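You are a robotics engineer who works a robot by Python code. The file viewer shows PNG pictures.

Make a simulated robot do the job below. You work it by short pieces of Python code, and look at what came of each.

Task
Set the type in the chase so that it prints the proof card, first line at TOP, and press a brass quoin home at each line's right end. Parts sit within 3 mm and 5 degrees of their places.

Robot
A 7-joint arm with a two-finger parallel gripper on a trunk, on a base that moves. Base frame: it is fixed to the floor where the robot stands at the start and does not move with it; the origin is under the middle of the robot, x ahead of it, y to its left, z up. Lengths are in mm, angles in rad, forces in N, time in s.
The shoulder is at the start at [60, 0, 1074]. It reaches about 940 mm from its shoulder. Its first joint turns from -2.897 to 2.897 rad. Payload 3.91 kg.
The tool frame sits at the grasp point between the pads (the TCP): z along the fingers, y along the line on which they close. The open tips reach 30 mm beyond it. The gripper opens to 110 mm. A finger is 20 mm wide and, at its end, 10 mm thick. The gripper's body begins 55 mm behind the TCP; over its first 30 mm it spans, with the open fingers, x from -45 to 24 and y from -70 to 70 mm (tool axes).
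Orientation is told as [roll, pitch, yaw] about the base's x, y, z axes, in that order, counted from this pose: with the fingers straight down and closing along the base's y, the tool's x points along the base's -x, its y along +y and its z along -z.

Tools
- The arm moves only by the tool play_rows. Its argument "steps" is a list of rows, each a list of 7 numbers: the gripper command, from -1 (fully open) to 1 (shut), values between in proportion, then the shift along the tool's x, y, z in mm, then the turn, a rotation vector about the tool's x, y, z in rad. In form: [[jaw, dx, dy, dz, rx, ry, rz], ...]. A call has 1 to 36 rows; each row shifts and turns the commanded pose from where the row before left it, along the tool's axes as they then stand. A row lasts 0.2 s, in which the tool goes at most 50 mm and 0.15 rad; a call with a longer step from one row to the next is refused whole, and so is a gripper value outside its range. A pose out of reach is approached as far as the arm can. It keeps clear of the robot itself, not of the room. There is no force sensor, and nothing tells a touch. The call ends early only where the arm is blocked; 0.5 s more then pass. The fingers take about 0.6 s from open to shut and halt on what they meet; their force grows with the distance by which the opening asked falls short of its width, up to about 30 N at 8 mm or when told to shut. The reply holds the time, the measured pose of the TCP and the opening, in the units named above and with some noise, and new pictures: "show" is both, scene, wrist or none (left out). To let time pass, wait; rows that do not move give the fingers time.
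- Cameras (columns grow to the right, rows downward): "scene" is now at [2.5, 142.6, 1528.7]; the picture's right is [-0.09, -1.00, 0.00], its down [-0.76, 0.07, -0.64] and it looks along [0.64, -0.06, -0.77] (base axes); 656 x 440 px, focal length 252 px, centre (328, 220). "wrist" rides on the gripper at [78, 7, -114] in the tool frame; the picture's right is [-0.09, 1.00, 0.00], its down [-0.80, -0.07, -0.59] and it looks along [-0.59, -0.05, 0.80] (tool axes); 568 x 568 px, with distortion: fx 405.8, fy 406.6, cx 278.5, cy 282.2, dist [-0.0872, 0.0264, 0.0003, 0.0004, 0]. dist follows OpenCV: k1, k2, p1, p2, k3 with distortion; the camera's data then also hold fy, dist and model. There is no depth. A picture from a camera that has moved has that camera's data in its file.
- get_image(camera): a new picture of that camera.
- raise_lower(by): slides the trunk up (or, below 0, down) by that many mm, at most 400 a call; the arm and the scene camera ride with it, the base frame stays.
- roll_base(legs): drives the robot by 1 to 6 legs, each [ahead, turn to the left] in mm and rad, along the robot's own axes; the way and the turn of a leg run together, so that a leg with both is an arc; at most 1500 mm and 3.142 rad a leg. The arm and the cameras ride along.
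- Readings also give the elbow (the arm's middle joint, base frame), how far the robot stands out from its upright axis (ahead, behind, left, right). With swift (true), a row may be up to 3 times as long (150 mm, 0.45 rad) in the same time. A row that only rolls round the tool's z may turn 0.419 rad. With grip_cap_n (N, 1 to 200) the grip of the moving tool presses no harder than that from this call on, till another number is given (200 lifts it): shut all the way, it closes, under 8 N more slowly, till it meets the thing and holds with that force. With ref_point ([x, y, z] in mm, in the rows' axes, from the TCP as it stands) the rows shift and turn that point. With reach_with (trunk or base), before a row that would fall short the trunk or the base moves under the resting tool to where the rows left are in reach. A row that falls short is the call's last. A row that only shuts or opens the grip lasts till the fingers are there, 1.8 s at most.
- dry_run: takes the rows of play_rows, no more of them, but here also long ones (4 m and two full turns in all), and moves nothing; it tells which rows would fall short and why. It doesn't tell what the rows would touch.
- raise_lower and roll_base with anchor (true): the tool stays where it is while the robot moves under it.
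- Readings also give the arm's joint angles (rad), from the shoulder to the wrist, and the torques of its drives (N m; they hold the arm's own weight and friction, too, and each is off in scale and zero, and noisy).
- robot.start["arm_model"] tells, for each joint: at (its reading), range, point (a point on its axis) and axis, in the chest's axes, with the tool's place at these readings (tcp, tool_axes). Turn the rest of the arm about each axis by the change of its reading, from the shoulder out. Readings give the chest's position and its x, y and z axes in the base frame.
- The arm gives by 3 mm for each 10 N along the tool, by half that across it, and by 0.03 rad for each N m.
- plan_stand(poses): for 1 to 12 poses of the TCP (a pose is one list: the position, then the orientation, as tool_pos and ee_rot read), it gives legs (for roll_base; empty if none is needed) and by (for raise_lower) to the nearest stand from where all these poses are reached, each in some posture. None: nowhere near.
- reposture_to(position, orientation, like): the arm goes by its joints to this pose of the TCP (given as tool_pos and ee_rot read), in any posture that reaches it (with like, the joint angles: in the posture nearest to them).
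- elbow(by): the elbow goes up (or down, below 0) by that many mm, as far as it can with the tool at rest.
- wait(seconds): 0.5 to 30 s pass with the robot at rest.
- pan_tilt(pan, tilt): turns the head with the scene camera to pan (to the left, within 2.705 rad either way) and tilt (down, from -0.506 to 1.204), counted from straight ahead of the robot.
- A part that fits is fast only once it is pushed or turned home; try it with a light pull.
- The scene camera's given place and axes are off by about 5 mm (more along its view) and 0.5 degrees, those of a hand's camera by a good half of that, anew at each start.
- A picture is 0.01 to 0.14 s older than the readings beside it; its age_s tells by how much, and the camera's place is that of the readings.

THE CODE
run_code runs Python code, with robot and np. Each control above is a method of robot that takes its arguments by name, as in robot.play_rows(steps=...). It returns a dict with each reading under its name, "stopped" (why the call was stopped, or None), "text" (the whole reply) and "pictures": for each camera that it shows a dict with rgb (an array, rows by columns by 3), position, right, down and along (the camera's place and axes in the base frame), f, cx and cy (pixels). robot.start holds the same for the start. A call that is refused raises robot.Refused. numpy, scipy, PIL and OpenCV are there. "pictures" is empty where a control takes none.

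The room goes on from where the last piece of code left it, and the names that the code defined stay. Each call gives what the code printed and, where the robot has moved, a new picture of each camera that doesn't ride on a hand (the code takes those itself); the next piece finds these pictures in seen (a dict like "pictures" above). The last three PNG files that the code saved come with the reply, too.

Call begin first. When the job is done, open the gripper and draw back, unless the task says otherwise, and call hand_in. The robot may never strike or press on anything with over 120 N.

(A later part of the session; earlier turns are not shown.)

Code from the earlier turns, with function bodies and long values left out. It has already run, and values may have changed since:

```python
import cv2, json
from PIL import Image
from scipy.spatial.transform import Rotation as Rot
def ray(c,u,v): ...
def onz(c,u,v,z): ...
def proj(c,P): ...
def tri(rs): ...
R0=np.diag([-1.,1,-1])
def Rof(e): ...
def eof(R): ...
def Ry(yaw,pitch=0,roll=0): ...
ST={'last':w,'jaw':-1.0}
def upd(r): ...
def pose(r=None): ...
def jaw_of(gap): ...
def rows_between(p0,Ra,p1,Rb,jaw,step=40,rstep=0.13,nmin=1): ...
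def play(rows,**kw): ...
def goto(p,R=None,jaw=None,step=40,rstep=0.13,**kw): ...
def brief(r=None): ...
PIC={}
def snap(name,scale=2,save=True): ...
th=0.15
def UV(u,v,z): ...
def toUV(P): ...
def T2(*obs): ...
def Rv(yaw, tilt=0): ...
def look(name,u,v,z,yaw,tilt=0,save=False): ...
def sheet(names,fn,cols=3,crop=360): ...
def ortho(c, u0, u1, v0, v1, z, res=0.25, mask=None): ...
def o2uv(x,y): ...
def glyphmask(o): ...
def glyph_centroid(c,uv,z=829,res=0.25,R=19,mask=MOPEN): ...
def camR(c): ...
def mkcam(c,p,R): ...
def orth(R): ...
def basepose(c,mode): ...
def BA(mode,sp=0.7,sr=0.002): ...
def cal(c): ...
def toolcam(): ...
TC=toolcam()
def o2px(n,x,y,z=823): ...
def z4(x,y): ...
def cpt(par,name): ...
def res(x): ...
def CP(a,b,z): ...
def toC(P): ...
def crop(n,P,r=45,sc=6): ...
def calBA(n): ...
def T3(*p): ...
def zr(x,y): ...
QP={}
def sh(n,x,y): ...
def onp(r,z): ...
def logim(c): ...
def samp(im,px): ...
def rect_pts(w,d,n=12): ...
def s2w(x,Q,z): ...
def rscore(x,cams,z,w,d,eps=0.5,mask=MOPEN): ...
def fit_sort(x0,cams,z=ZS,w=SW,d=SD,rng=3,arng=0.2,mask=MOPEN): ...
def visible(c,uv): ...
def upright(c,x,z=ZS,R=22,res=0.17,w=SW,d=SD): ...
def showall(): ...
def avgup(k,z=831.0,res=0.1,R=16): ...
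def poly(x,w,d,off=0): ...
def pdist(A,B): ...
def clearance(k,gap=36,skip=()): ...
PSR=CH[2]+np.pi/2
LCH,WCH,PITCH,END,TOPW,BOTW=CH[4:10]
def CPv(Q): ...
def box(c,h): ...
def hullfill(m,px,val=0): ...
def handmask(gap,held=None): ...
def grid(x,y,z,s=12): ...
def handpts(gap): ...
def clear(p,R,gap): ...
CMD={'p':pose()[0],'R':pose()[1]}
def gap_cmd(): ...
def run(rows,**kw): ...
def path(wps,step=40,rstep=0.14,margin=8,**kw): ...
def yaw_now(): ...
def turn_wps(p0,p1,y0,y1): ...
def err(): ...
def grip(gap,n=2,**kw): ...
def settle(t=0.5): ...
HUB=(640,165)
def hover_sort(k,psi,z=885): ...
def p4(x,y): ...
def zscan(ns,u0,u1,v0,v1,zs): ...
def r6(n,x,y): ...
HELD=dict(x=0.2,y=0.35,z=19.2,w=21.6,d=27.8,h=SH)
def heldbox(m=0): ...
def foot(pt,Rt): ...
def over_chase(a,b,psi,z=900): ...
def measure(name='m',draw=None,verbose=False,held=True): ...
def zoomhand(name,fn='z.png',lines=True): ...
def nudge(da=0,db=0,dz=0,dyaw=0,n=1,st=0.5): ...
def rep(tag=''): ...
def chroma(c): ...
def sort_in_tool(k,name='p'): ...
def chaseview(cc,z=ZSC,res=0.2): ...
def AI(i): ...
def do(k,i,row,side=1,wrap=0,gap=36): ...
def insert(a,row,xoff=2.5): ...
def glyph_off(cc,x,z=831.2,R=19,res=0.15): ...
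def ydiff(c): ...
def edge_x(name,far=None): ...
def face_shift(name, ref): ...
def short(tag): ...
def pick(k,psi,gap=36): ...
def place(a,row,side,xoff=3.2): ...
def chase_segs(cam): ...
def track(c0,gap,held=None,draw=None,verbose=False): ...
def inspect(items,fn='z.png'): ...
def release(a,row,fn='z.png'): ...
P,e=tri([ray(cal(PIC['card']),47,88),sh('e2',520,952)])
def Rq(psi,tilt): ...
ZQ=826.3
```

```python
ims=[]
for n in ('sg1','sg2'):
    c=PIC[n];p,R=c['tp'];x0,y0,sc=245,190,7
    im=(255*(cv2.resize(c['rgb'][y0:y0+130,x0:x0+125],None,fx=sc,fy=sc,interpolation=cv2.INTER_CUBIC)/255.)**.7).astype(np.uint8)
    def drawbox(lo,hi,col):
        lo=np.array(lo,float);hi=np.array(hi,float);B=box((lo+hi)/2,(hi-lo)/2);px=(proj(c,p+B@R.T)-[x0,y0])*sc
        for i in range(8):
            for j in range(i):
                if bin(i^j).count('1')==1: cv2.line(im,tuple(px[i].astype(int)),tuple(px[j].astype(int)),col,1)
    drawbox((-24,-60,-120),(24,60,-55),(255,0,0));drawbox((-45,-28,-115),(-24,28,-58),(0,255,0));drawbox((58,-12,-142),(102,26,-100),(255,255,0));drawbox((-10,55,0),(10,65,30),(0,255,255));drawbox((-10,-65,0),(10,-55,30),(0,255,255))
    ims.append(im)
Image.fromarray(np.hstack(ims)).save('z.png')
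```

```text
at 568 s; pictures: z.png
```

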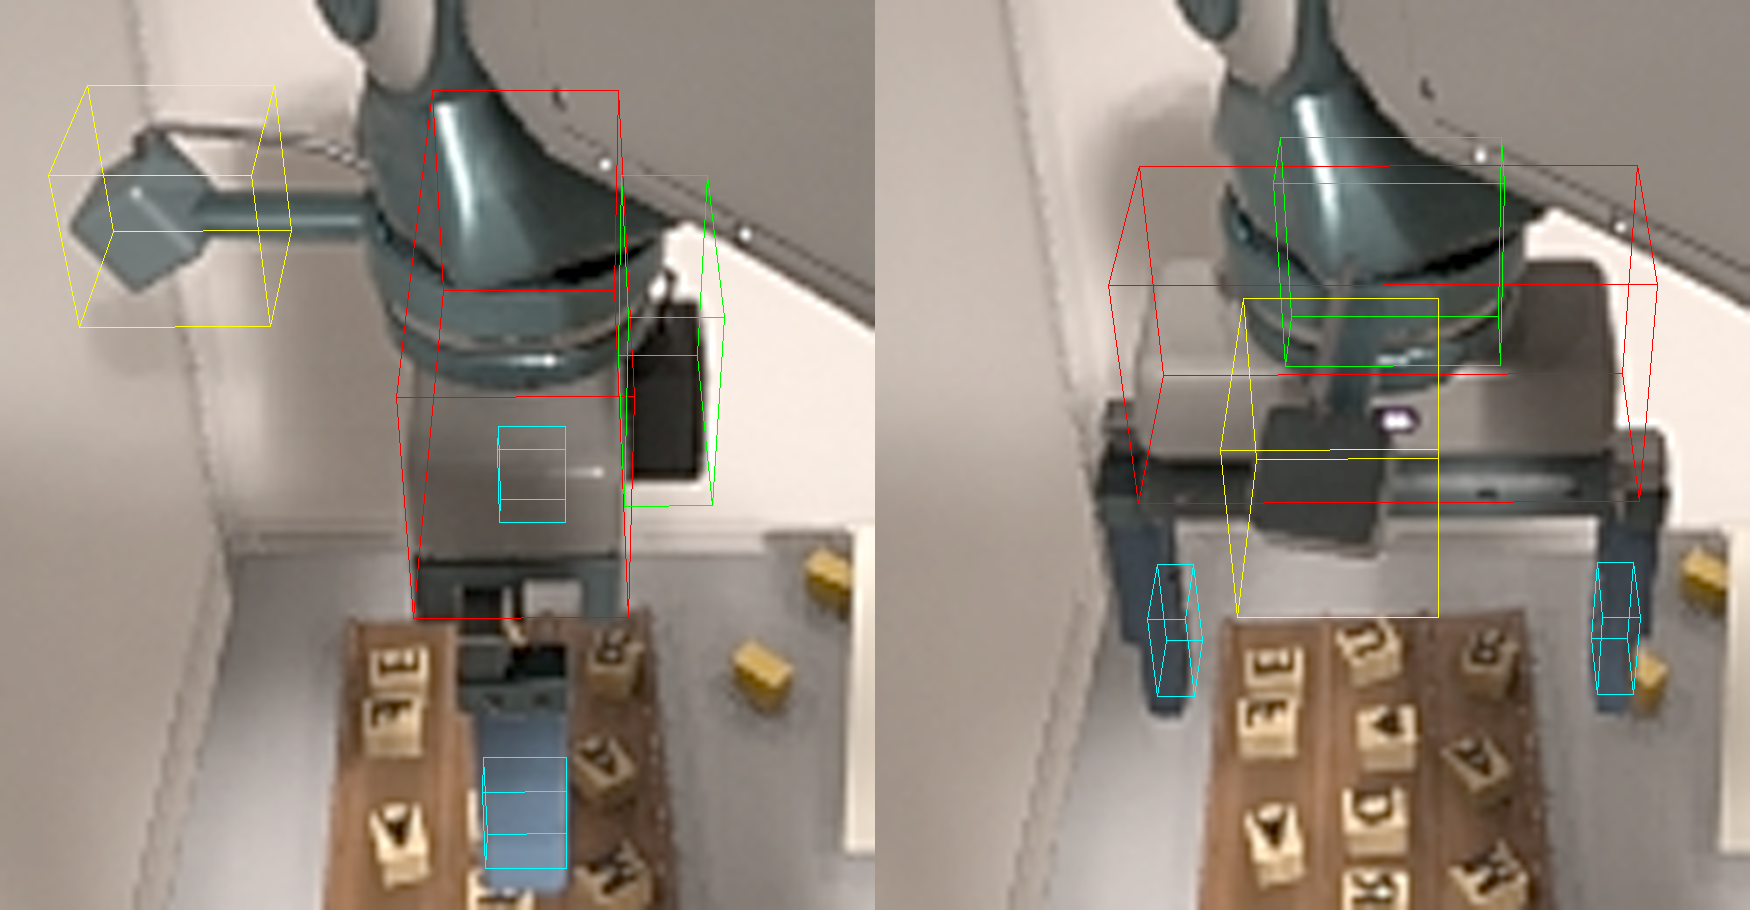

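```python
def handpts(gap):
    cyl=np.array([[r*np.cos(t),r*np.sin(t),z] for t in np.linspace(0,6.28,24) for z,r in [(-100,40),(-112,42),(-125,44),(-140,44),(-155,46),(-170,50),(-185,55),(-205,60),(-225,58),(-250,45)]])
    g=gap/2
    return np.r_[grid((-24,24),(-60,60),(-104,-55),8),grid((-45,-24),(-26,26),(-98,-58),8),grid((58,99),(-10,24),(-138,-103),8),grid((30,60),(0,14),(-128,-114),8),cyl,grid((-14,14),(-g-16,g+16),(-55,0)),grid((-10,10),(-g-10,g+10),(0,30))]
WALLU=985
def Rq(psi,t,r=0): return Rot.from_euler('z',th+psi).as_matrix()@Rot.from_euler('y',t).as_matrix()@Rot.from_euler('x',r).as_matrix()@R0
for k,(cen,ang) in QP.items():
    for nm,psi in (('long',ang-np.pi/2),('long',ang+np.pi/2),('short',ang),('short',ang-np.pi)):
        out=[]
        for t in (-0.4,-0.3,-0.15,0,0.08,0.15,0.25):
            R=Rq(psi,t);p=UV(cen[0],cen[1],ZQ-6)-R[:,2]*24
            cl=[clear(p+[0,0,h],R,36) for h in(0,20,40)]
            out.append((t,[int(c['card']) for c in cl],int(cl[0]['back'])))
        print(k,nm,round(np.degrees(psi)),out)
```

```text
q1 long -42 [(-0.4, [2, 0, -1], 83), (-0.3, [0, -1, 0], 77), (-0.15, [1, 0, -1], 68), (0, [0, -1, 0], 57), (0.08, [5, -1, -1], 43), (0.15, [11, 4, 1], 32), (0.25, [20, 13, 9], 14)]
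q1 long 138 [(-0.4, [35, 28, 22], -10), (-0.3, [25, 18, 14], 5), (-0.15, [11, 4, 1], 20), (0, [0, -1, 0], 37), (0.08, [1, 0, 0], 44), (0.15, [1, 0, -1], 52), (0.25, [0, -1, -1], 62)]
q1 short 48 [(-0.4, [-1, -1, -1], 78), (-0.3, [-1, -1, -1], 73), (-0.15, [-1, -1, -1], 64), (0, [-1, -1, 9], 56), (0.08, [-1, 0, 14], 45), (0.15, [-1, 0, 19], 34), (0.25, [0, 7, 26], 18)]
q1 short -132 [(-0.4, [57, 52, 47], -4), (-0.3, [49, 44, 39], 3), (-0.15, [33, 27, 24], 17), (0, [13, 11, 8], 32), (0.08, [3, 3, 0], 39), (0.15, [-1, -1, -1], 46), (0.25, [-1, -1, -1], 56)]
q2 long -36 [(-0.4, [17, 24, 22], 20), (-0.3, [28, 35, 30], 13), (-0.15, [43, 42, 43], 3), (0, [43, 43, 44], -11), (0.08, [46, 45, 49], -25), (0.15, [50, 50, 55], -38), (0.25, [58, 59, 66], -57)]
q2 long 144 [(-0.4, [106, 99, 93], -84), (-0.3, [95, 90, 86], -72), (-0.15, [80, 76, 74], -56), (0, [66, 61, 60], -37), (0.08, [59, 53, 52], -28), (0.15, [50, 47, 45], -21), (0.25, [35, 39, 35], -9)]
q2 short 54 [(-0.4, [20, 13, 6], 5), (-0.3, [22, 14, 13], 0), (-0.15, [26, 25, 26], -6), (0, [37, 37, 39], -13), (0.08, [44, 43, 47], -21), (0.15, [50, 49, 55], -31), (0.25, [58, 59, 65], -44)]
q2 short -126 [(-0.4, [95, 89, 82], -64), (-0.3, [85, 79, 75], -54), (-0.15, [70, 65, 63], -42), (0, [58, 53, 52], -28), (0.08, [54, 47, 47], -22), (0.15, [50, 43, 42], -16), (0.25, [44, 38, 34], -8)]
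q3 long -17 [(-0.4, [-1, -1, -1], 83), (-0.3, [-1, -1, -1], 77), (-0.15, [-1, -1, 0], 64), (0, [-1, -1, 9], 42), (0.08, [-1, -1, 14], 25), (0.15, [-1, 0, 20], 9), (0.25, [-1, 9, 28], -12)]
q3 long 163 [(-0.4, [63, 56, 49], -47), (-0.3, [53, 46, 41], -36), (-0.15, [36, 29, 26], -17), (0, [18, 14, 10], 4), (0.08, [6, 7, 2], 15), (0.15, [-1, 1, -1], 24), (0.25, [-1, -1, -1], 37)]
q3 short 73 [(-0.4, [0, -1, -1], 47), (-0.3, [1, -1, -1], 45), (-0.15, [3, -1, -1], 41), (0, [6, 0, -1], 38), (0.08, [9, 2, 0], 35), (0.15, [11, 4, 2], 32), (0.25, [15, 8, 5], 26)]
q3 short -107 [(-0.4, [21, 14, 10], 16), (-0.3, [17, 10, 7], 23), (-0.15, [11, 4, 2], 32), (0, [6, 0, -1], 38), (0.08, [4, -1, -1], 40), (0.15, [3, -1, -1], 41), (0.25, [1, -1, -1], 44)]
at 568 s; pictures: none, as the robot has not moved
```

```python
print('card top edge',onp(sh('e2',300,1058),975),onp(sh('e2',215,760),975),onp(sh('e3',1472,545),975))
ZT=798.0
def qpose(k,psi,t,h=0,uv=None):
    R=Rv(psi,t);c=QP[k][0][:2] if uv is None else uv
    return UV(c[0],c[1],ZQ-6+h)-R[:,2]*24,R
def bestu(k,psi,t,v,h,gap=30):
    best=max((min(clear(*qpose(k,psi,t,h,(u,v)),gap).values()),u) for u in range(840,930,3));return best
psi1=QP['q1'][1]-np.pi;t1=-0.1
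for v in (180,150,120,100,73): print(v,bestu('q1',psi1,t1,v,28))
ST['jaw']=jaw_of(27)
p0=CMD['p'].copy();p0[2]=905;hub=UV(*HUB,905)
path([(p0,None),(hub,None)]+turn_wps(hub,hub,yaw_now(),psi1)+[(UV(760,180,905),None),qpose('q1',psi1,t1,50,(868,170)),qpose('q1',psi1,t1,28,(872,110)),qpose('q1',psi1,t1,28)],step=25,margin=12);settle();brief();print(err(),clear(*pose(),27))
def qbox(uv,ang,ztop=ZQ):
    x=np.r_[uv,ang];Q=np.array([[-7.9,-13.85],[7.9,-13.85],[7.9,13.85],[-7.9,13.85]]);return s2w(x,Q,ztop)
def showq(name,k,fn='z.png',ztop=ZQ):
    c=cal(PIC[name]);sc=3;im=(255*(cv2.resize(c['rgb'][:370],None,fx=sc,fy=sc,interpolation=cv2.INTER_CUBIC)/255.)**.7).astype(np.uint8)
    for p in proj(c,qbox(QP[k][0][:2],QP[k][1],ztop)): cv2.circle(im,tuple(np.round((p+.5)*sc-.5).astype(int)),3,(255,0,0),-1)
    Image.fromarray(im).save(fn)
snap('qh',save=False);showq('qh','q1')
```

```text
card top edge [ 814.35 -118.08  975.  ] [813.66  -2.79 975.  ] [ 815.86 -100.99  975.  ]
180 (np.float64(50.10251287067422), 840)
150 (np.float64(50.10251287067422), 840)
120 (np.float64(41.102512870674104), 849)
100 (np.float64(32.102512870674104), 858)
73 (np.float64(20.10251287067433), 870)
t 581.2 pos [846.8, 204.2, 873.8] rot [-0.002, -0.1, -2.16] gap 27.2 q [-0.503, 1.197, -0.86, 1.122, 0.777, 1.215, 2.009] elb [526.4, 256.5, 1191.8]
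[-1.61  0.54  1.62  1.1   1.66 -1.62] {'card': np.float64(19.998104810824824), 'back': np.float64(23.611946925009534), 'left': np.float64(207.10735550702563)}
at 581 s; pictures: scene, z.png
```

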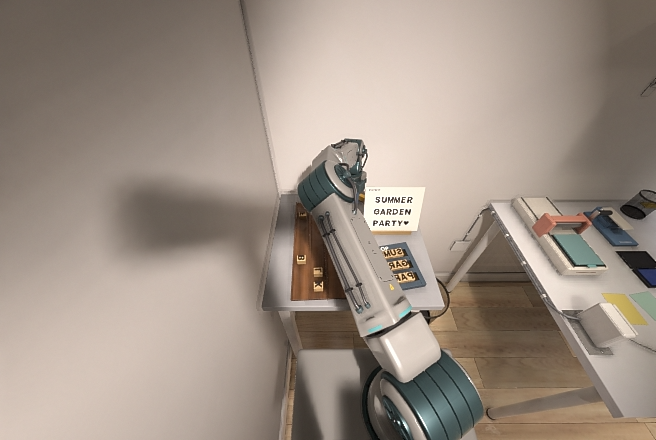

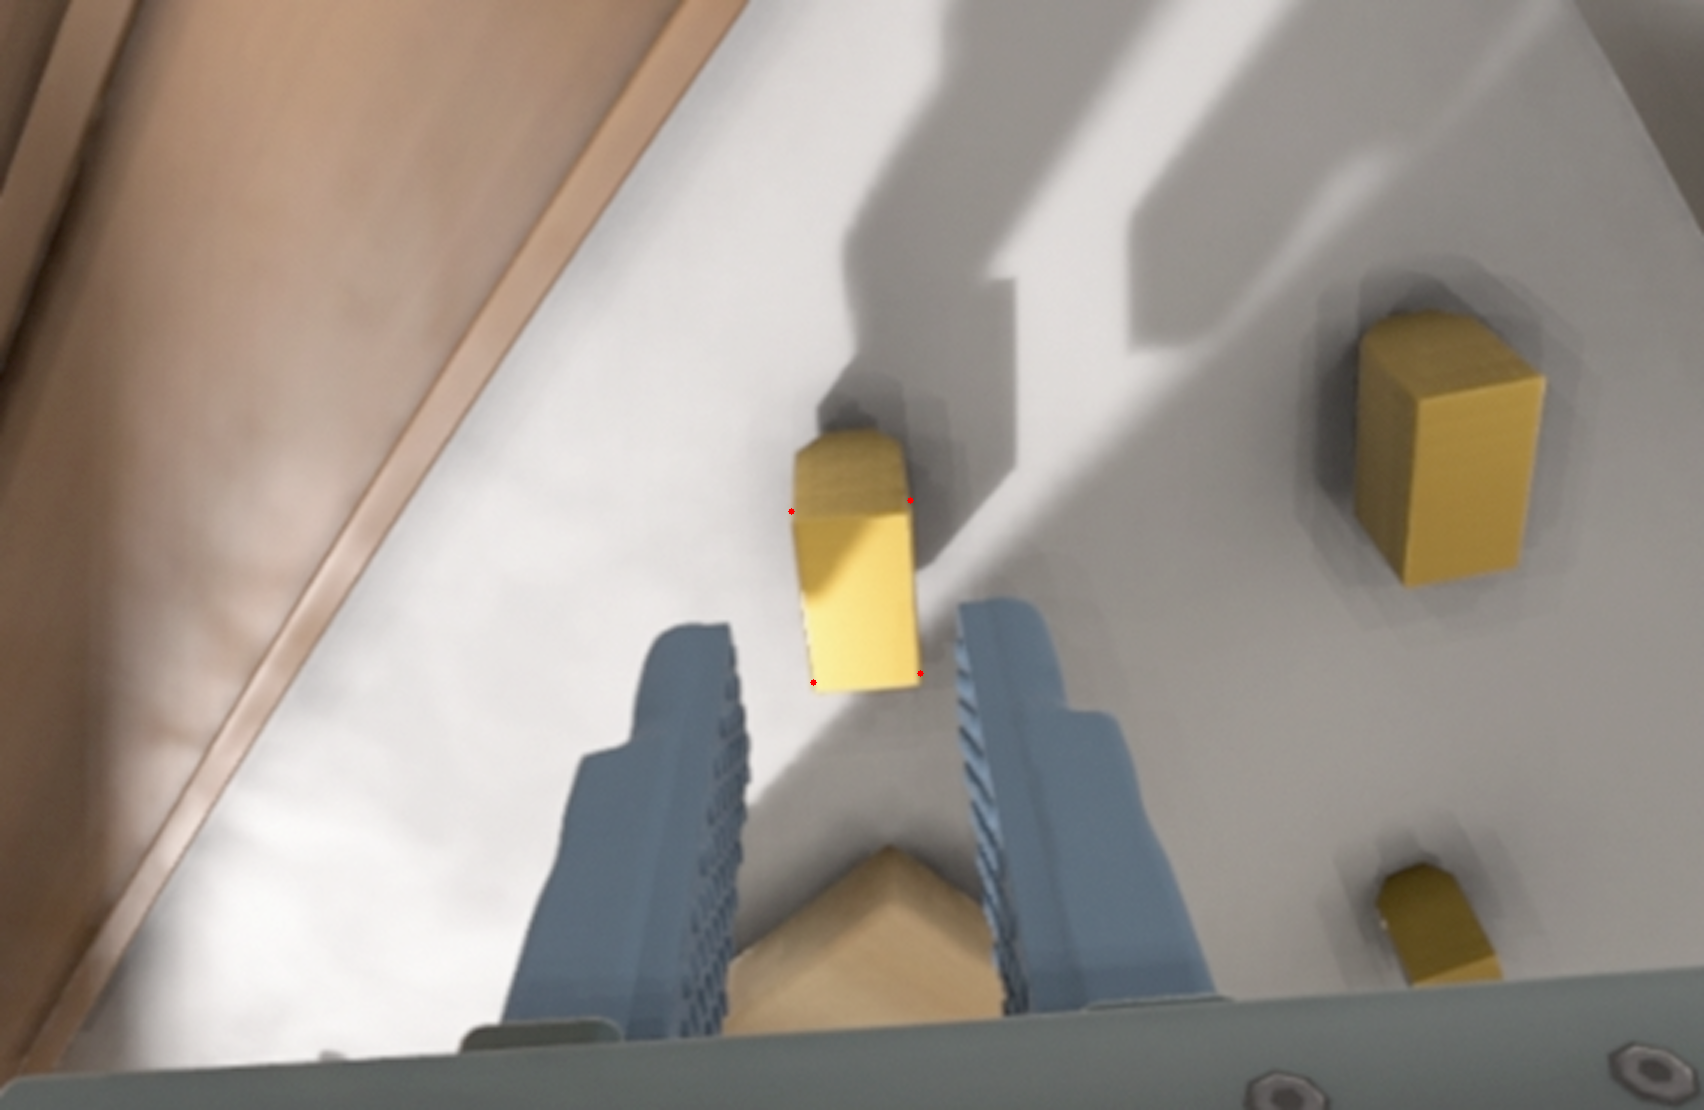

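```python
def truepose(name='p'):
    c=cal(snap(name,save=False));Rt=camR(c)@camR(TC).T;return c['position']-Rt@TC['position'],Rt
def servo(p,tol=0.9,n=2):
    for i in range(n):
        pt,Rt=truepose()
        if np.abs(p-pt).max()<tol: break
        path([(CMD['p']+0.8*(p-pt),None)]);settle()
    return truepose()
uv1=QP['q1'][0][:2]-1.0*np.array([np.cos(QP['q1'][1]),np.sin(QP['q1'][1])])
p,R=qpose('q1',psi1,t1,0,uv1)
path([(p,R)],step=8);settle();pt,Rt=servo(p);print(toUV(pt-p))
grip(0,n=3,grip_cap_n=25);pt,Rt=truepose('qg');brief();zgr=pt[2]
path([qpose('q1',psi1,t1,25,uv1)],step=10);snap('qg2',save=False)
path([qpose('q1',psi1,t1,30,(872,115)),qpose('q1',psi1,t1,55,(865,175)),qpose('q1',psi1,t1,55,(740,205))],step=20,margin=12)
settle();snap('qg3',save=False);brief()
Image.fromarray(np.hstack([(255*(cv2.resize(PIC[n]['rgb'][150:290,225:340],None,fx=5,fy=5,interpolation=cv2.INTER_CUBIC)/255.)**.7).astype(np.uint8) for n in('qg','qg2','qg3')])).save('z.png')
```

```text
[ 0.67  0.26 -1.27]
t 585.8 pos [848.3, 203.6, 842.9] rot [-0.002, -0.1, -2.16] gap 15.5 q [-0.49, 1.241, -0.836, 1.114, 0.791, 1.173, 2.007] elb [534.1, 251.5, 1172.1]
t 590.5 pos [700.8, 316.2, 902.1] rot [-0.004, -0.1, -2.16] gap 15.5 q [-0.927, 0.963, -0.885, 1.597, 0.754, 1.059, 2.124] elb [401.7, 334.8, 1270.8]
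at 591 s; pictures: scene, z.png
```

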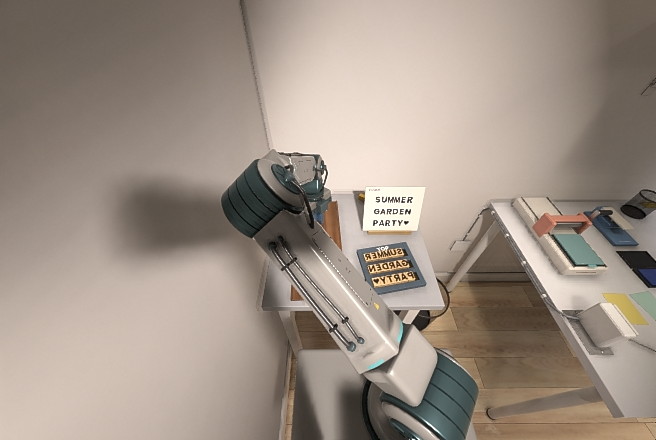

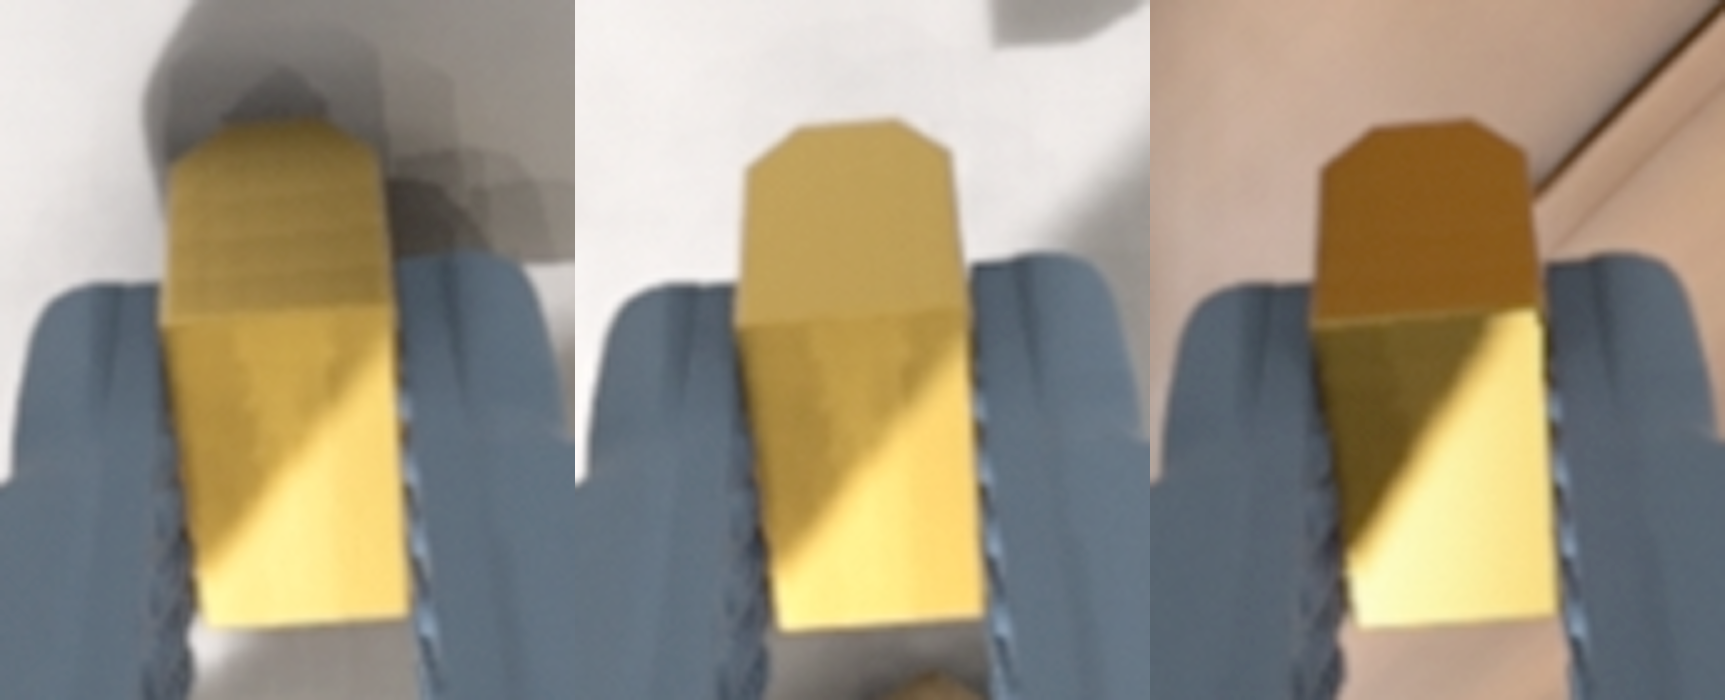

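```python
c=cal(PIC['qg'])
def q5(x,y): return 225+(x%575+.5)/5-.5,150+(y+.5)/5-.5
tl,tr=[onz(c,*q5(*p),ZQ) for p in((1312,325),(1539,309))]
n=np.cross(tr-tl,[0,0,1]);n/=np.linalg.norm(n);print('top w',np.linalg.norm(tr-tl),'len',np.linalg.norm(onz(c,*q5(1360,629),ZQ)-tl))
for p in((1322,168),(1526,153),(1372,127),(1470,120)):
    o,d=ray(c,*q5(*p));P=o+d*((tl-o)@n)/(d@n);print((P-tl)@(tr-tl)/np.linalg.norm(tr-tl),P[2])
def turn_q(k,psi0,psi1,t,h,uv):
    n=int(np.ceil(abs(psi1-psi0)/0.5));return [qpose(k,psi0+(psi1-psi0)*i/n,t,h,uv) for i in range(1,n+1)]
STG=(740,205)
path(turn_q('q1',psi1,0,t1,55,STG)+[qpose('q1',0,t1,18,STG)],step=15,rstep=0.1);settle()
pt,Rt=truepose();print('lift above grasp height',pt[2]-zgr,eof(Rt))
for i in range(6):
    nudge(dz=-1.5 if i else 13-(pt[2]-zgr));pt,Rt=truepose('qs');print('%.1f cmd %.1f'%(pt[2]-zgr,CMD['p'][2]-zgr),ST['last']['joint torques'])
    if pt[2]-zgr<11.3 or i==2:break
zoomhand('qs',lines=False);
```

```text
top w 15.625198133850724 len 27.996211998326313
0.053935774554144444 804.2452049428642
15.786996245293976 804.252280267736
3.861965011172402 798.1786280277022
11.643084851247274 798.2301439704416
lift above grasp height 19.658566568843753 [ 0.   -0.1   0.15]
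13.5 cmd 12.8 [-0.22, -16.15, -1.92, -3.43, -0.07, -0.05, 0.06]
11.5 cmd 11.3 [-0.17, -16.29, -1.9, -3.35, -0.05, -0.07, 0.07]
10.6 cmd 9.8 [-0.09, -16.14, -1.9, -3.53, -0.05, -0.05, 0.09]
at 600 s; pictures: scene, z.png
```

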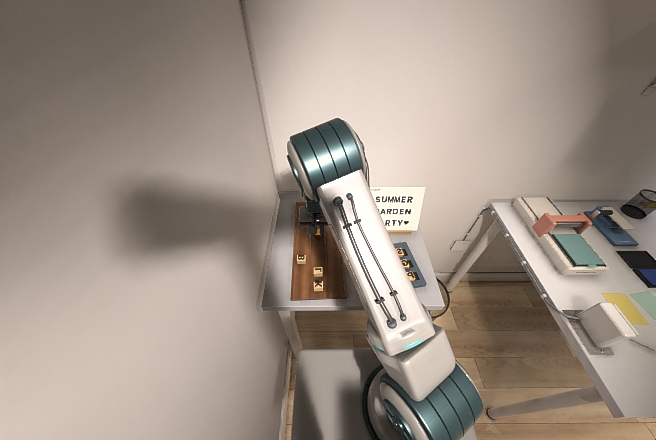

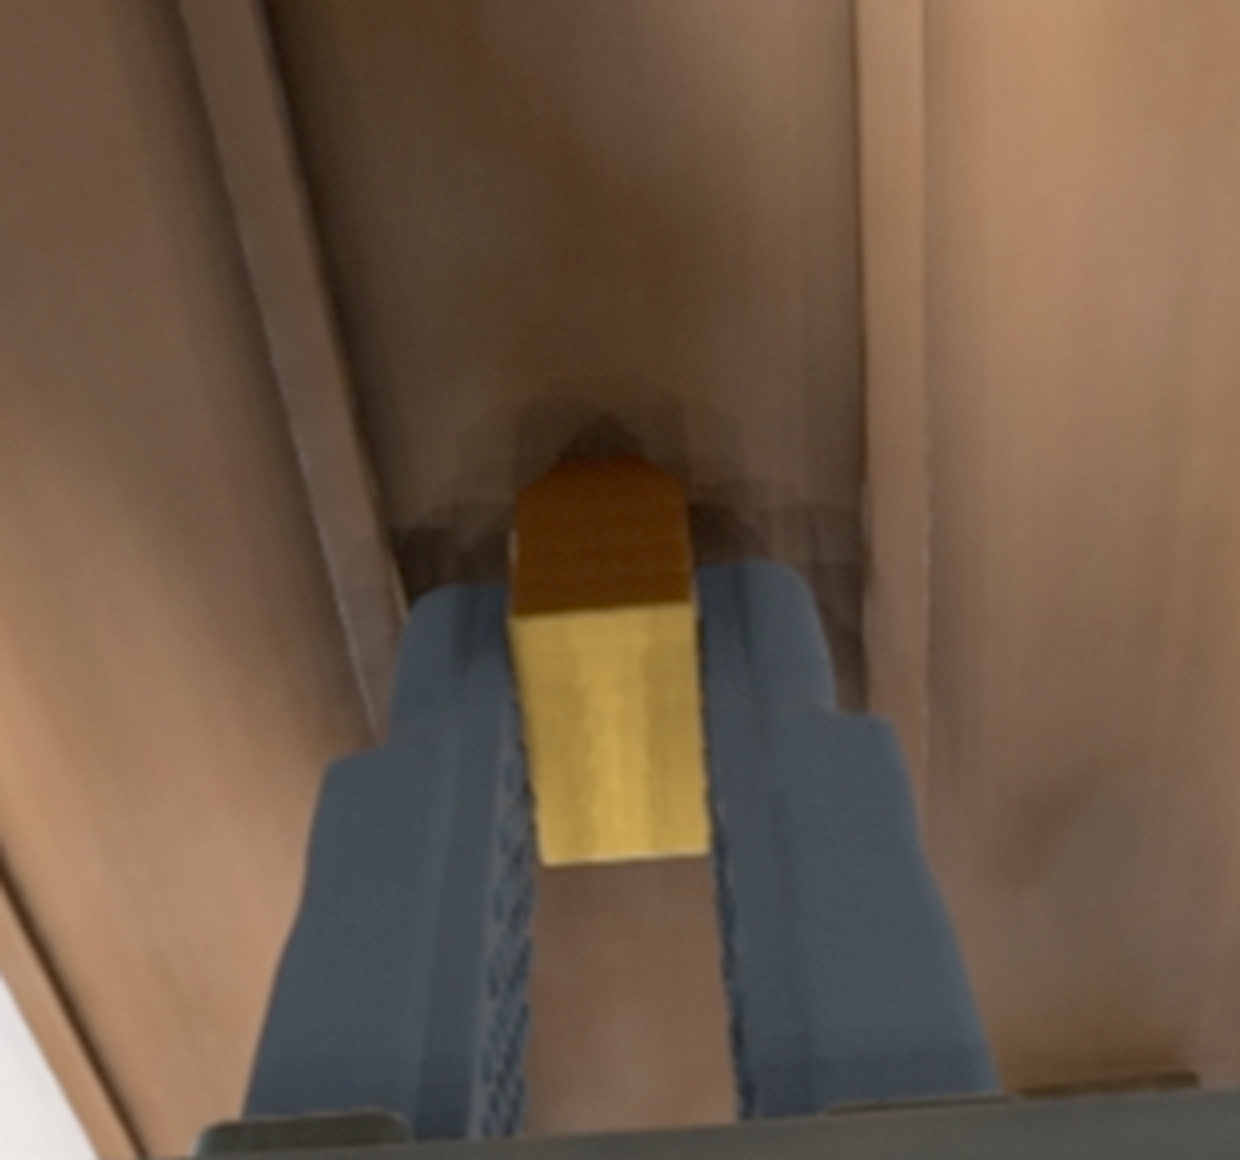

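```python
for i in range(2):
    nudge(dz=-1.2);pt,Rt=truepose('qs');print('%.1f cmd %.1f'%(pt[2]-zgr,CMD['p'][2]-zgr),ST['last']['joint torques'])
    if ST['last']['joint torques'][1]>-15.3: break
grip(24,n=2);settle();pt2,Rt=truepose('qs2');print(pt2[2]-zgr)
grip(37,n=1);nudge(dz=35,n=4,st=0)
ZQT=ZQ+10.5
path(turn_wps(CMD['p'],UV(*STG,885),0,np.pi/2));settle()
snap('qh',save=False)
def fitq(name,uv,ang,z):
    c=cal(PIC[name]);c['lg']=np.log(cv2.GaussianBlur(c['rgb'].astype(np.float32),(0,0),0.6)[...,1]+15)
    x,sc=fit_sort(np.r_[uv,ang],[c],z=z,w=15.8,d=27.8,rng=3,arng=0,mask=handmask(ST['last']['finger_gap']));print('fit',x[:2],np.degrees(x[2]),sc)
    Image.fromarray((255*(upright(c,x,z=z,R=30,res=0.08,w=15.8,d=27.8)/255.)**.7).astype(np.uint8)).save('z.png');return x
xq=fitq('qh',STG,0,ZQT)
```

```text
8.8 cmd 8.6 [-0.27, -16.18, -1.94, -3.35, -0.07, -0.06, 0.08]
8.8 cmd 7.4 [-0.26, -15.96, -1.68, -3.18, -0.02, -0.1, 0.07]
8.620145389863183
fit [738.4  206.35] -0.3904524189147208 14.915079116821289
at 609 s; pictures: scene, z.png
```

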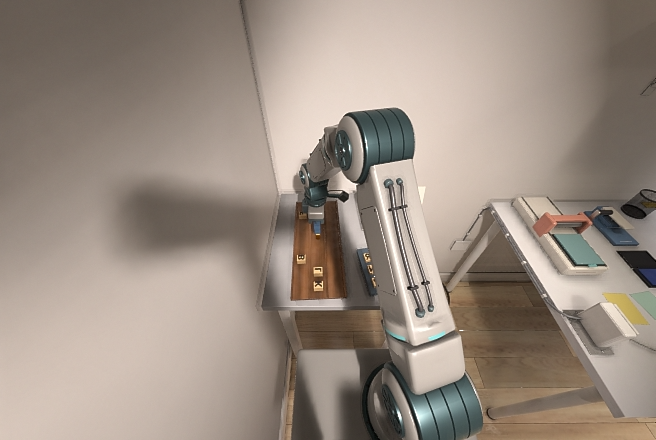

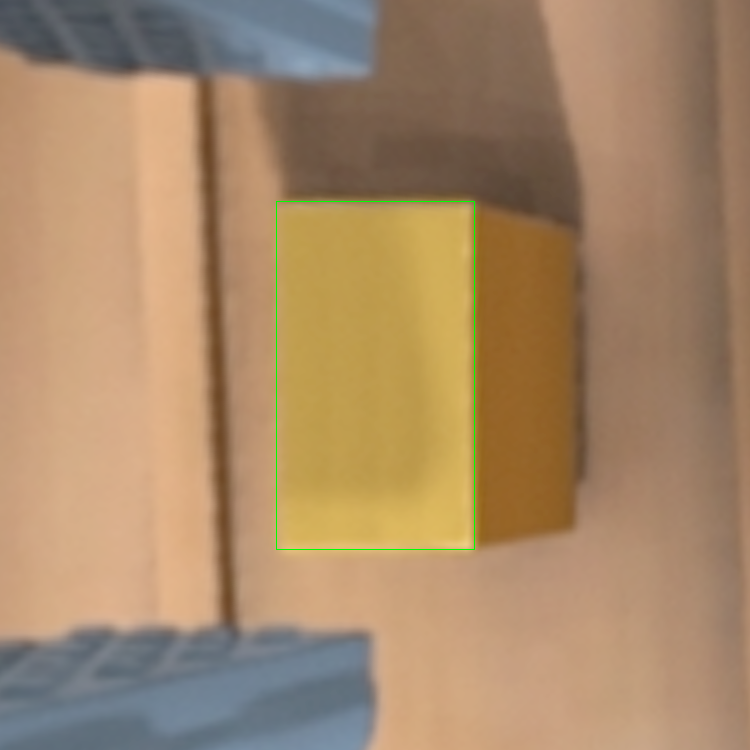

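```python
ZQT=835.1
def regrip(name,xq):
    R=Rv(xq[2]+np.pi/2);p=UV(*xq[:2],ZQT)-R@np.array([-2.7,0.35,19])
    pt,Rt=truepose();d=(p-pt);d[2]=0
    q=CMD['p']+d;path([(q,R)]);q=q.copy();q[2]+=p[2]-pt[2];path([(q,R)],step=10);settle()
    pt,Rt=servo(p);q=Rt.T@(UV(*xq[:2],ZQT)-pt)
    grip(0,n=3,grip_cap_n=28);snap('pg',save=False);g=ST['last']['finger_gap'];print('in tool',q,'gap',g);assert 25<g<29
    HELD.update(name=name,x=q[0],y=0.35,z=q[2],w=16,d=28,h=28,far=False)
    p=CMD['p'].copy();p[2]=915;path([(p,None)],step=15)
def qedge(name):
    h=HELD['h'];HELD['h']=22;r=edge_x(name);HELD['h']=h;return r
AQ=142.2
def qhover(row):
    b=(1-row)*PITCH;R=Rv(PSR);off=R@np.array([HELD['x'],HELD['y'],HELD['z']+HELD['h']])
    hub=UV(*HUB,915);t1=CP(AQ,b,0)-off;t1[2]=915
    path([(hub,None)]+turn_wps(hub,t1,yaw_now(),PSR)+[(CP(AQ,b,838)-off,None)],step=25,rstep=0.12);settle()
    f,yaw,inf,pt,Rt=measure('ref');dx,g=qedge('ref');print('hover',f,'yaw %.1f'%(yaw*1e3),'mad %.2f'%inf['mad'],'edge',dx,g)
    return f,yaw,dx
regrip('q1',fitq('qh',STG,0,ZQT))
f,yaw,dx=qhover(0);zoomhand('ref');
```

```text
fit [738.58 207.07] -0.34626264748529983 13.933467864990234
in tool [-2.51  1.4  18.08] gap 27.4
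hover [141.14  47.54 838.76] yaw -2.0 mad 0.17 edge 0.30000000000000426 0.27386892
at 620 s; pictures: scene, z.png
```

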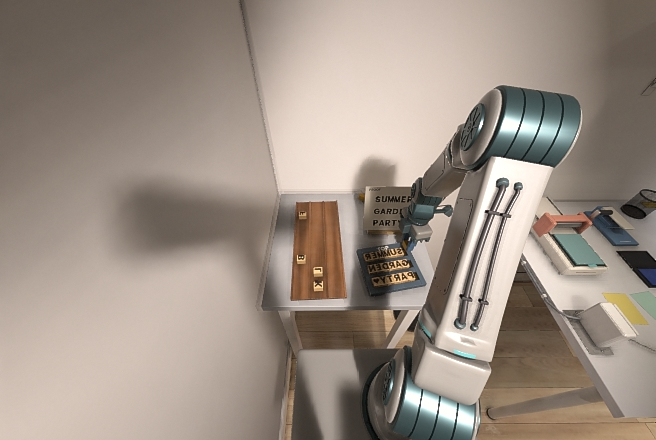

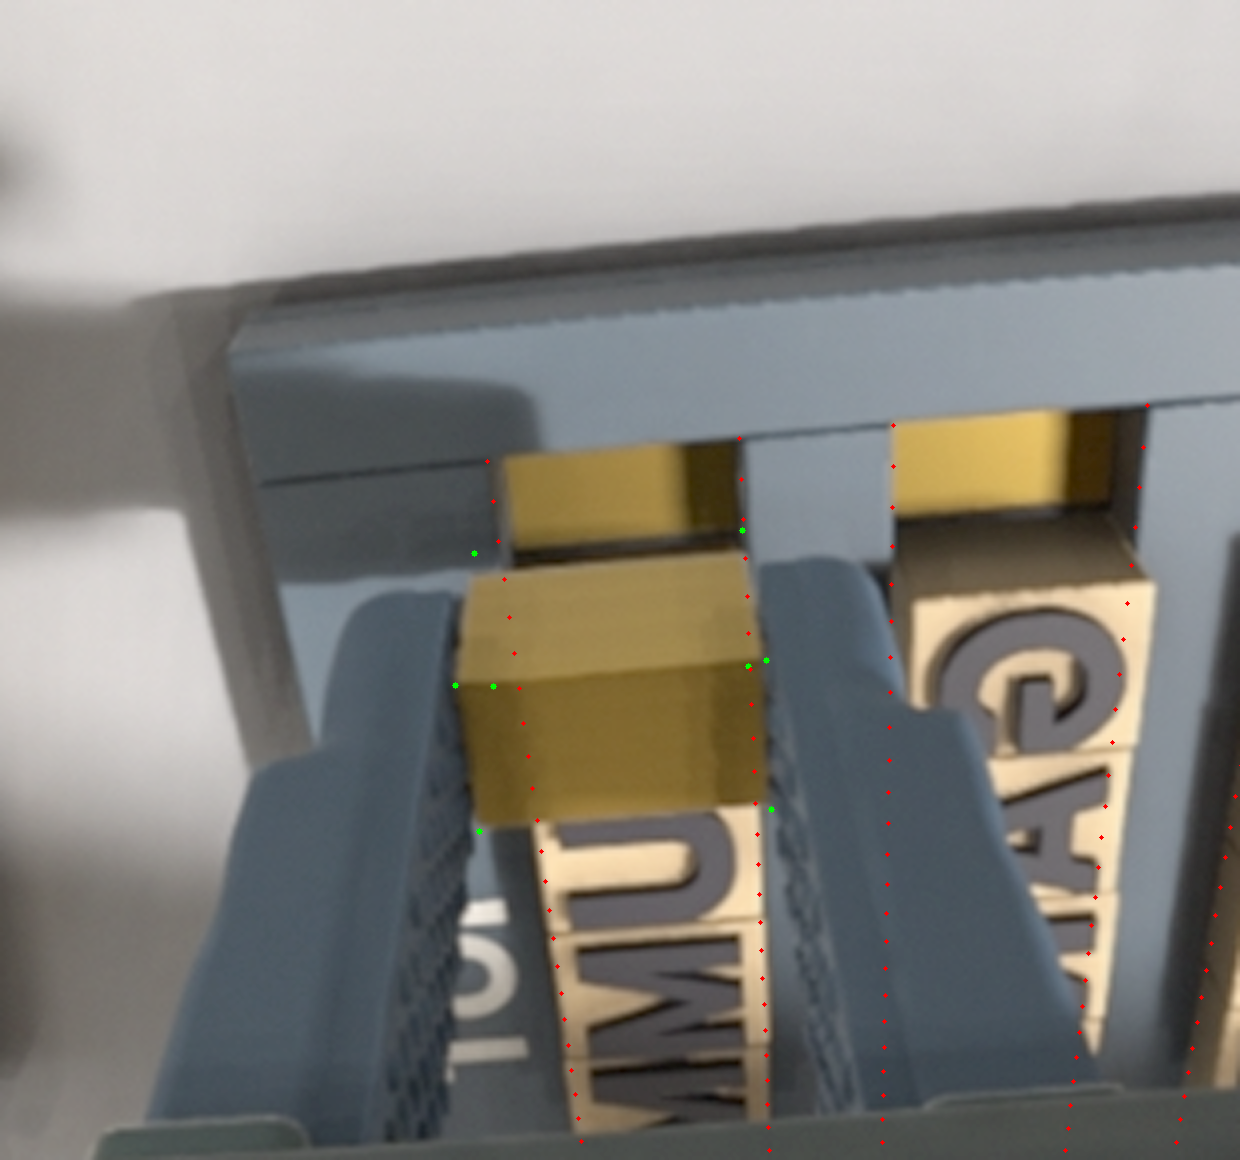

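```python
def qshort(tag):
    f,yaw,inf,pt,Rt=measure();dx,g=qedge('m')
    print('  ',tag,f,'yaw %.1f'%(yaw*1e3),'cmd',foot(CMD['p'],CMD['R']),'edge %.1f (%.2f)'%(dx,g),'mad %.2f'%inf['mad'],'tq',ST['last']['joint torques'][1:6:2]);return f,yaw
def qalign(b,a,n=5,ta=0.7):
    f,yaw=qshort('at')
    for i in range(n):
        if -0.35<f[1]-b<0.5 and abs(f[0]-a)<ta: break
        nudge(db=np.clip((b+.1-f[1])*0.8,-2,2),da=(a-f[0])*0.8);f,yaw=qshort('align')
    return f
HELD['x']+=dx
b=PITCH
nudge(da=(143.2-f[0]-dx)*.8,db=(b-f[1])*.7,dz=825-f[2],dyaw=-yaw*.8,n=2)
f,yaw=qshort('mid')
nudge(da=(142.7-f[0])*.6,db=(b-f[1])*.6,dz=819.3-f[2]);f=qalign(b,142.6)
nudge(dz=814-f[2]);f,yaw=qshort('enter')
zoomhand('m');
```

```text
mid [143.45  45.47 824.98] yaw -2.9 cmd [143.91  45.8  824.24] edge -0.5 (0.08) mad 0.16 tq [-13.95, -2.85, 0.08]
   at [142.59  47.09 818.85] yaw -2.9 cmd [143.46  46.42 818.56] edge 3.6 (0.18) mad 0.13 tq [-14.12, -2.66, 0.08]
   align [142.68  46.38 819.59] yaw -3.3 cmd [143.47  46.04 818.56] edge 3.6 (0.17) mad 0.13 tq [-13.77, -2.76, 0.05]
   enter [142.66  47.25 813.62] yaw -3.0 cmd [143.47  46.04 812.97] edge 1.6 (0.16) mad 0.10 tq [-14.15, -2.58, 0.03]
at 625 s; pictures: scene, z.png
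```

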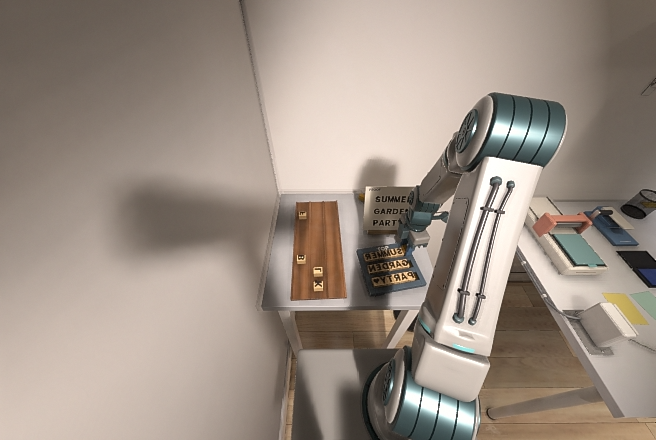

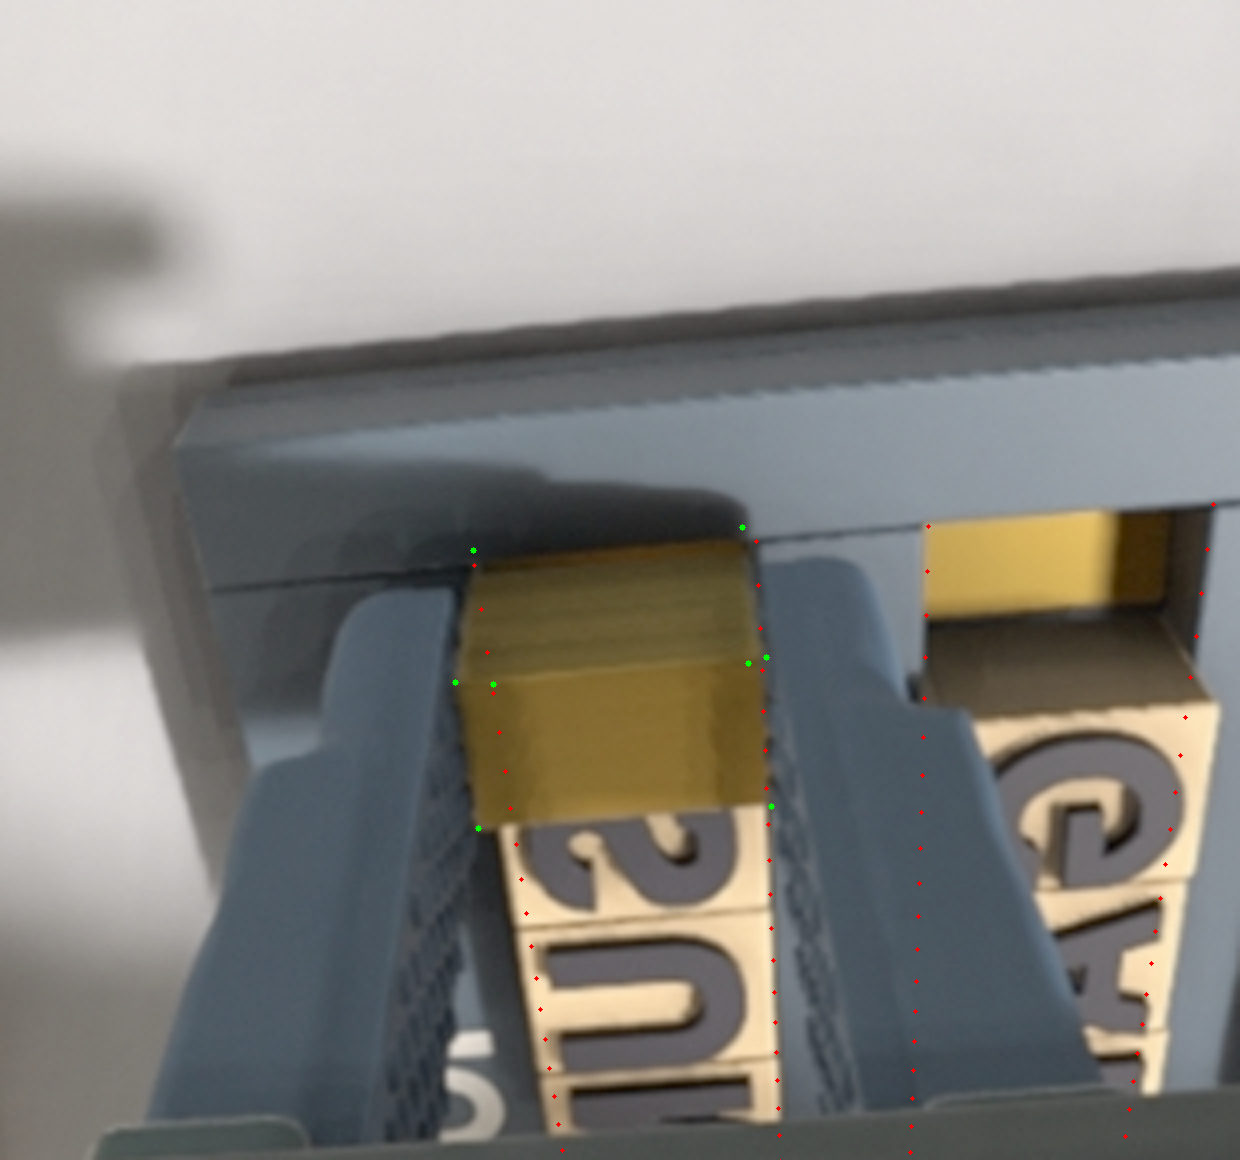

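```python
nudge(dz=-2.5,db=-0.6,da=-0.4);f,yaw=qshort('down')
for i in range(4):
    nudge(dz=-2);f,yaw=qshort('down')
zoomhand('m');
```

```text
down [142.39  46.21 810.93] yaw -2.6 cmd [143.07  45.44 810.47] edge 0.6 (0.12) mad 0.11 tq [-13.96, -2.6, 0.04]
   down [141.89  46.55 808.79] yaw -2.5 cmd [143.07  45.44 808.47] edge 0.0 (0.15) mad 0.13 tq [-14.13, -2.52, 0.07]
   down [141.76  46.13 806.96] yaw -2.6 cmd [143.07  45.44 806.47] edge -0.7 (0.18) mad 0.14 tq [-13.94, -2.02, 0.29]
   down [142.7   46.75 807.06] yaw -3.5 cmd [143.07  45.44 804.47] edge -1.7 (0.12) mad 0.12 tq [-12.89, -1.28, 0.09]
   down [142.66  46.72 806.98] yaw -3.4 cmd [143.07  45.44 802.47] edge -1.7 (0.10) mad 0.13 tq [-11.23, -1.17, -0.05]
at 630 s; pictures: scene, z.png
```

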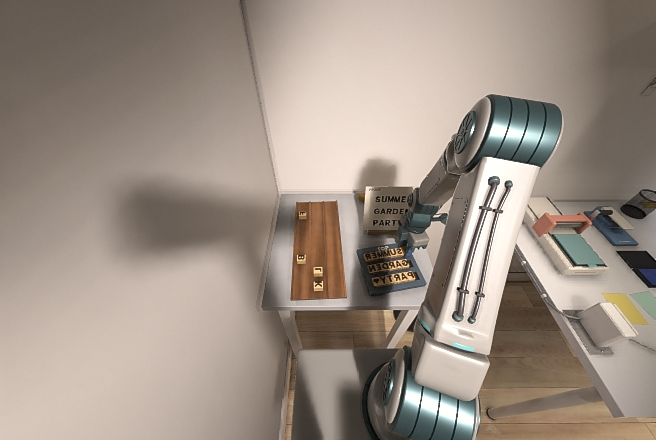

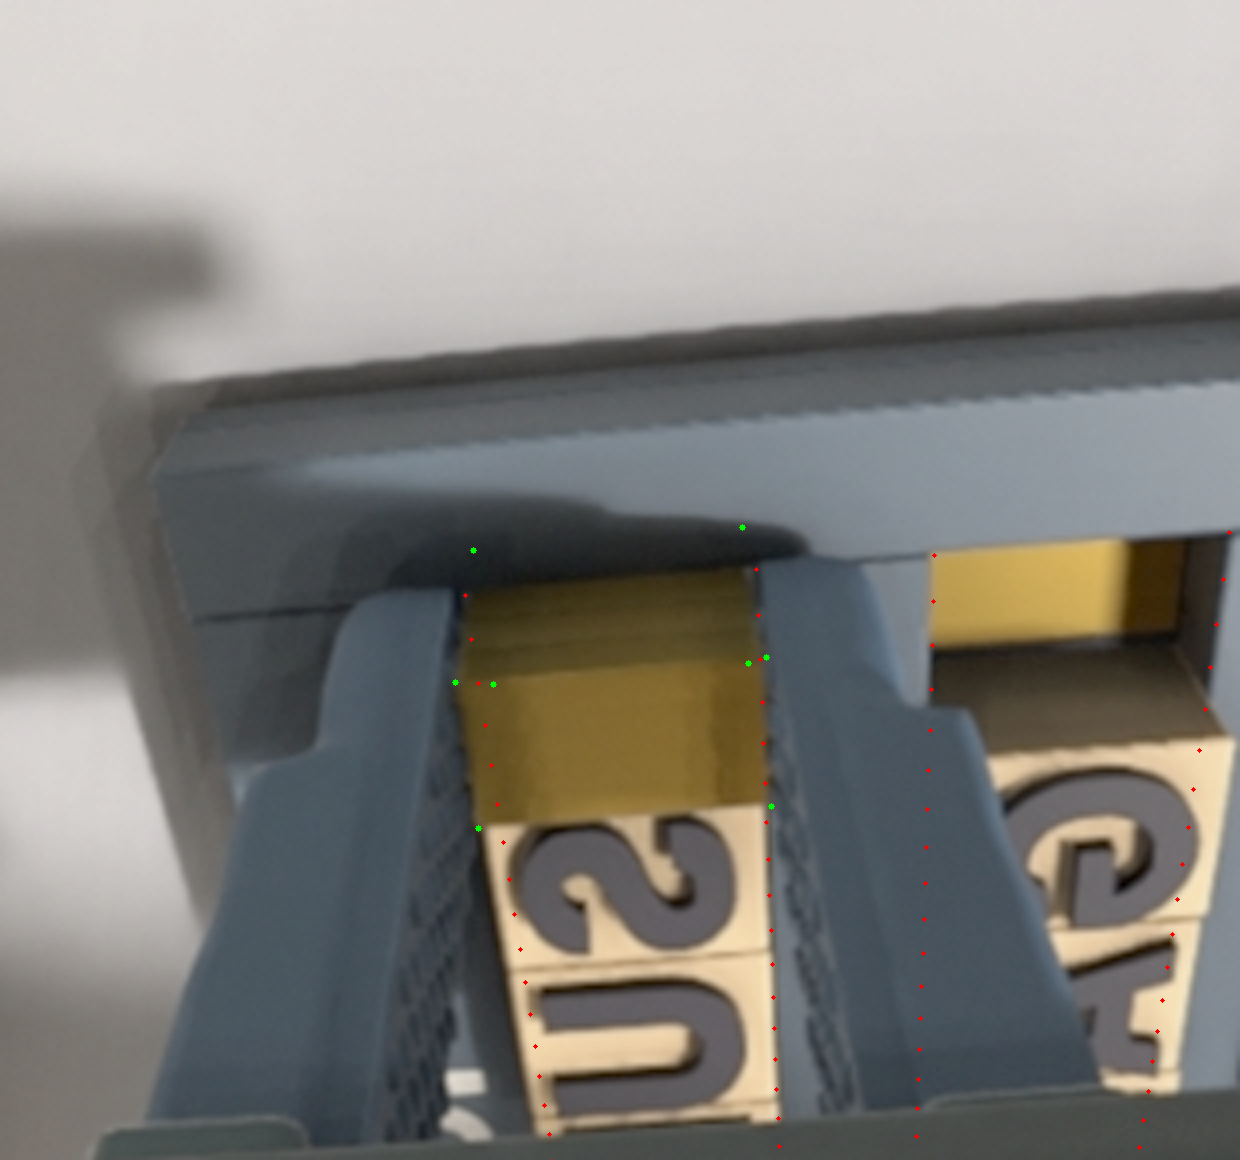

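```python
for i in range(4):
    nudge(dz=-2.5);f,yaw=qshort('press')
    if f[2]<806: break
zoomhand('m');
```

```text
press [142.66  46.71 806.97] yaw -3.2 cmd [143.07  45.44 799.97] edge -1.7 (0.12) mad 0.11 tq [-8.84, -0.27, -0.29]
   press [142.81  46.9  807.24] yaw -3.5 cmd [143.07  45.44 797.47] edge -1.7 (0.12) mad 0.14 tq [-7.03, 1.3, 0.06]
   press [142.73  46.81 807.08] yaw -3.6 cmd [143.07  45.44 794.97] edge -1.7 (0.11) mad 0.13 tq [-5.25, 1.93, 0.02]
   press [142.83  46.99 807.25] yaw -3.7 cmd [143.07  45.44 792.47] edge -1.8 (0.11) mad 0.12 tq [-3.81, 2.57, -0.16]
at 633 s; pictures: scene, z.png
```

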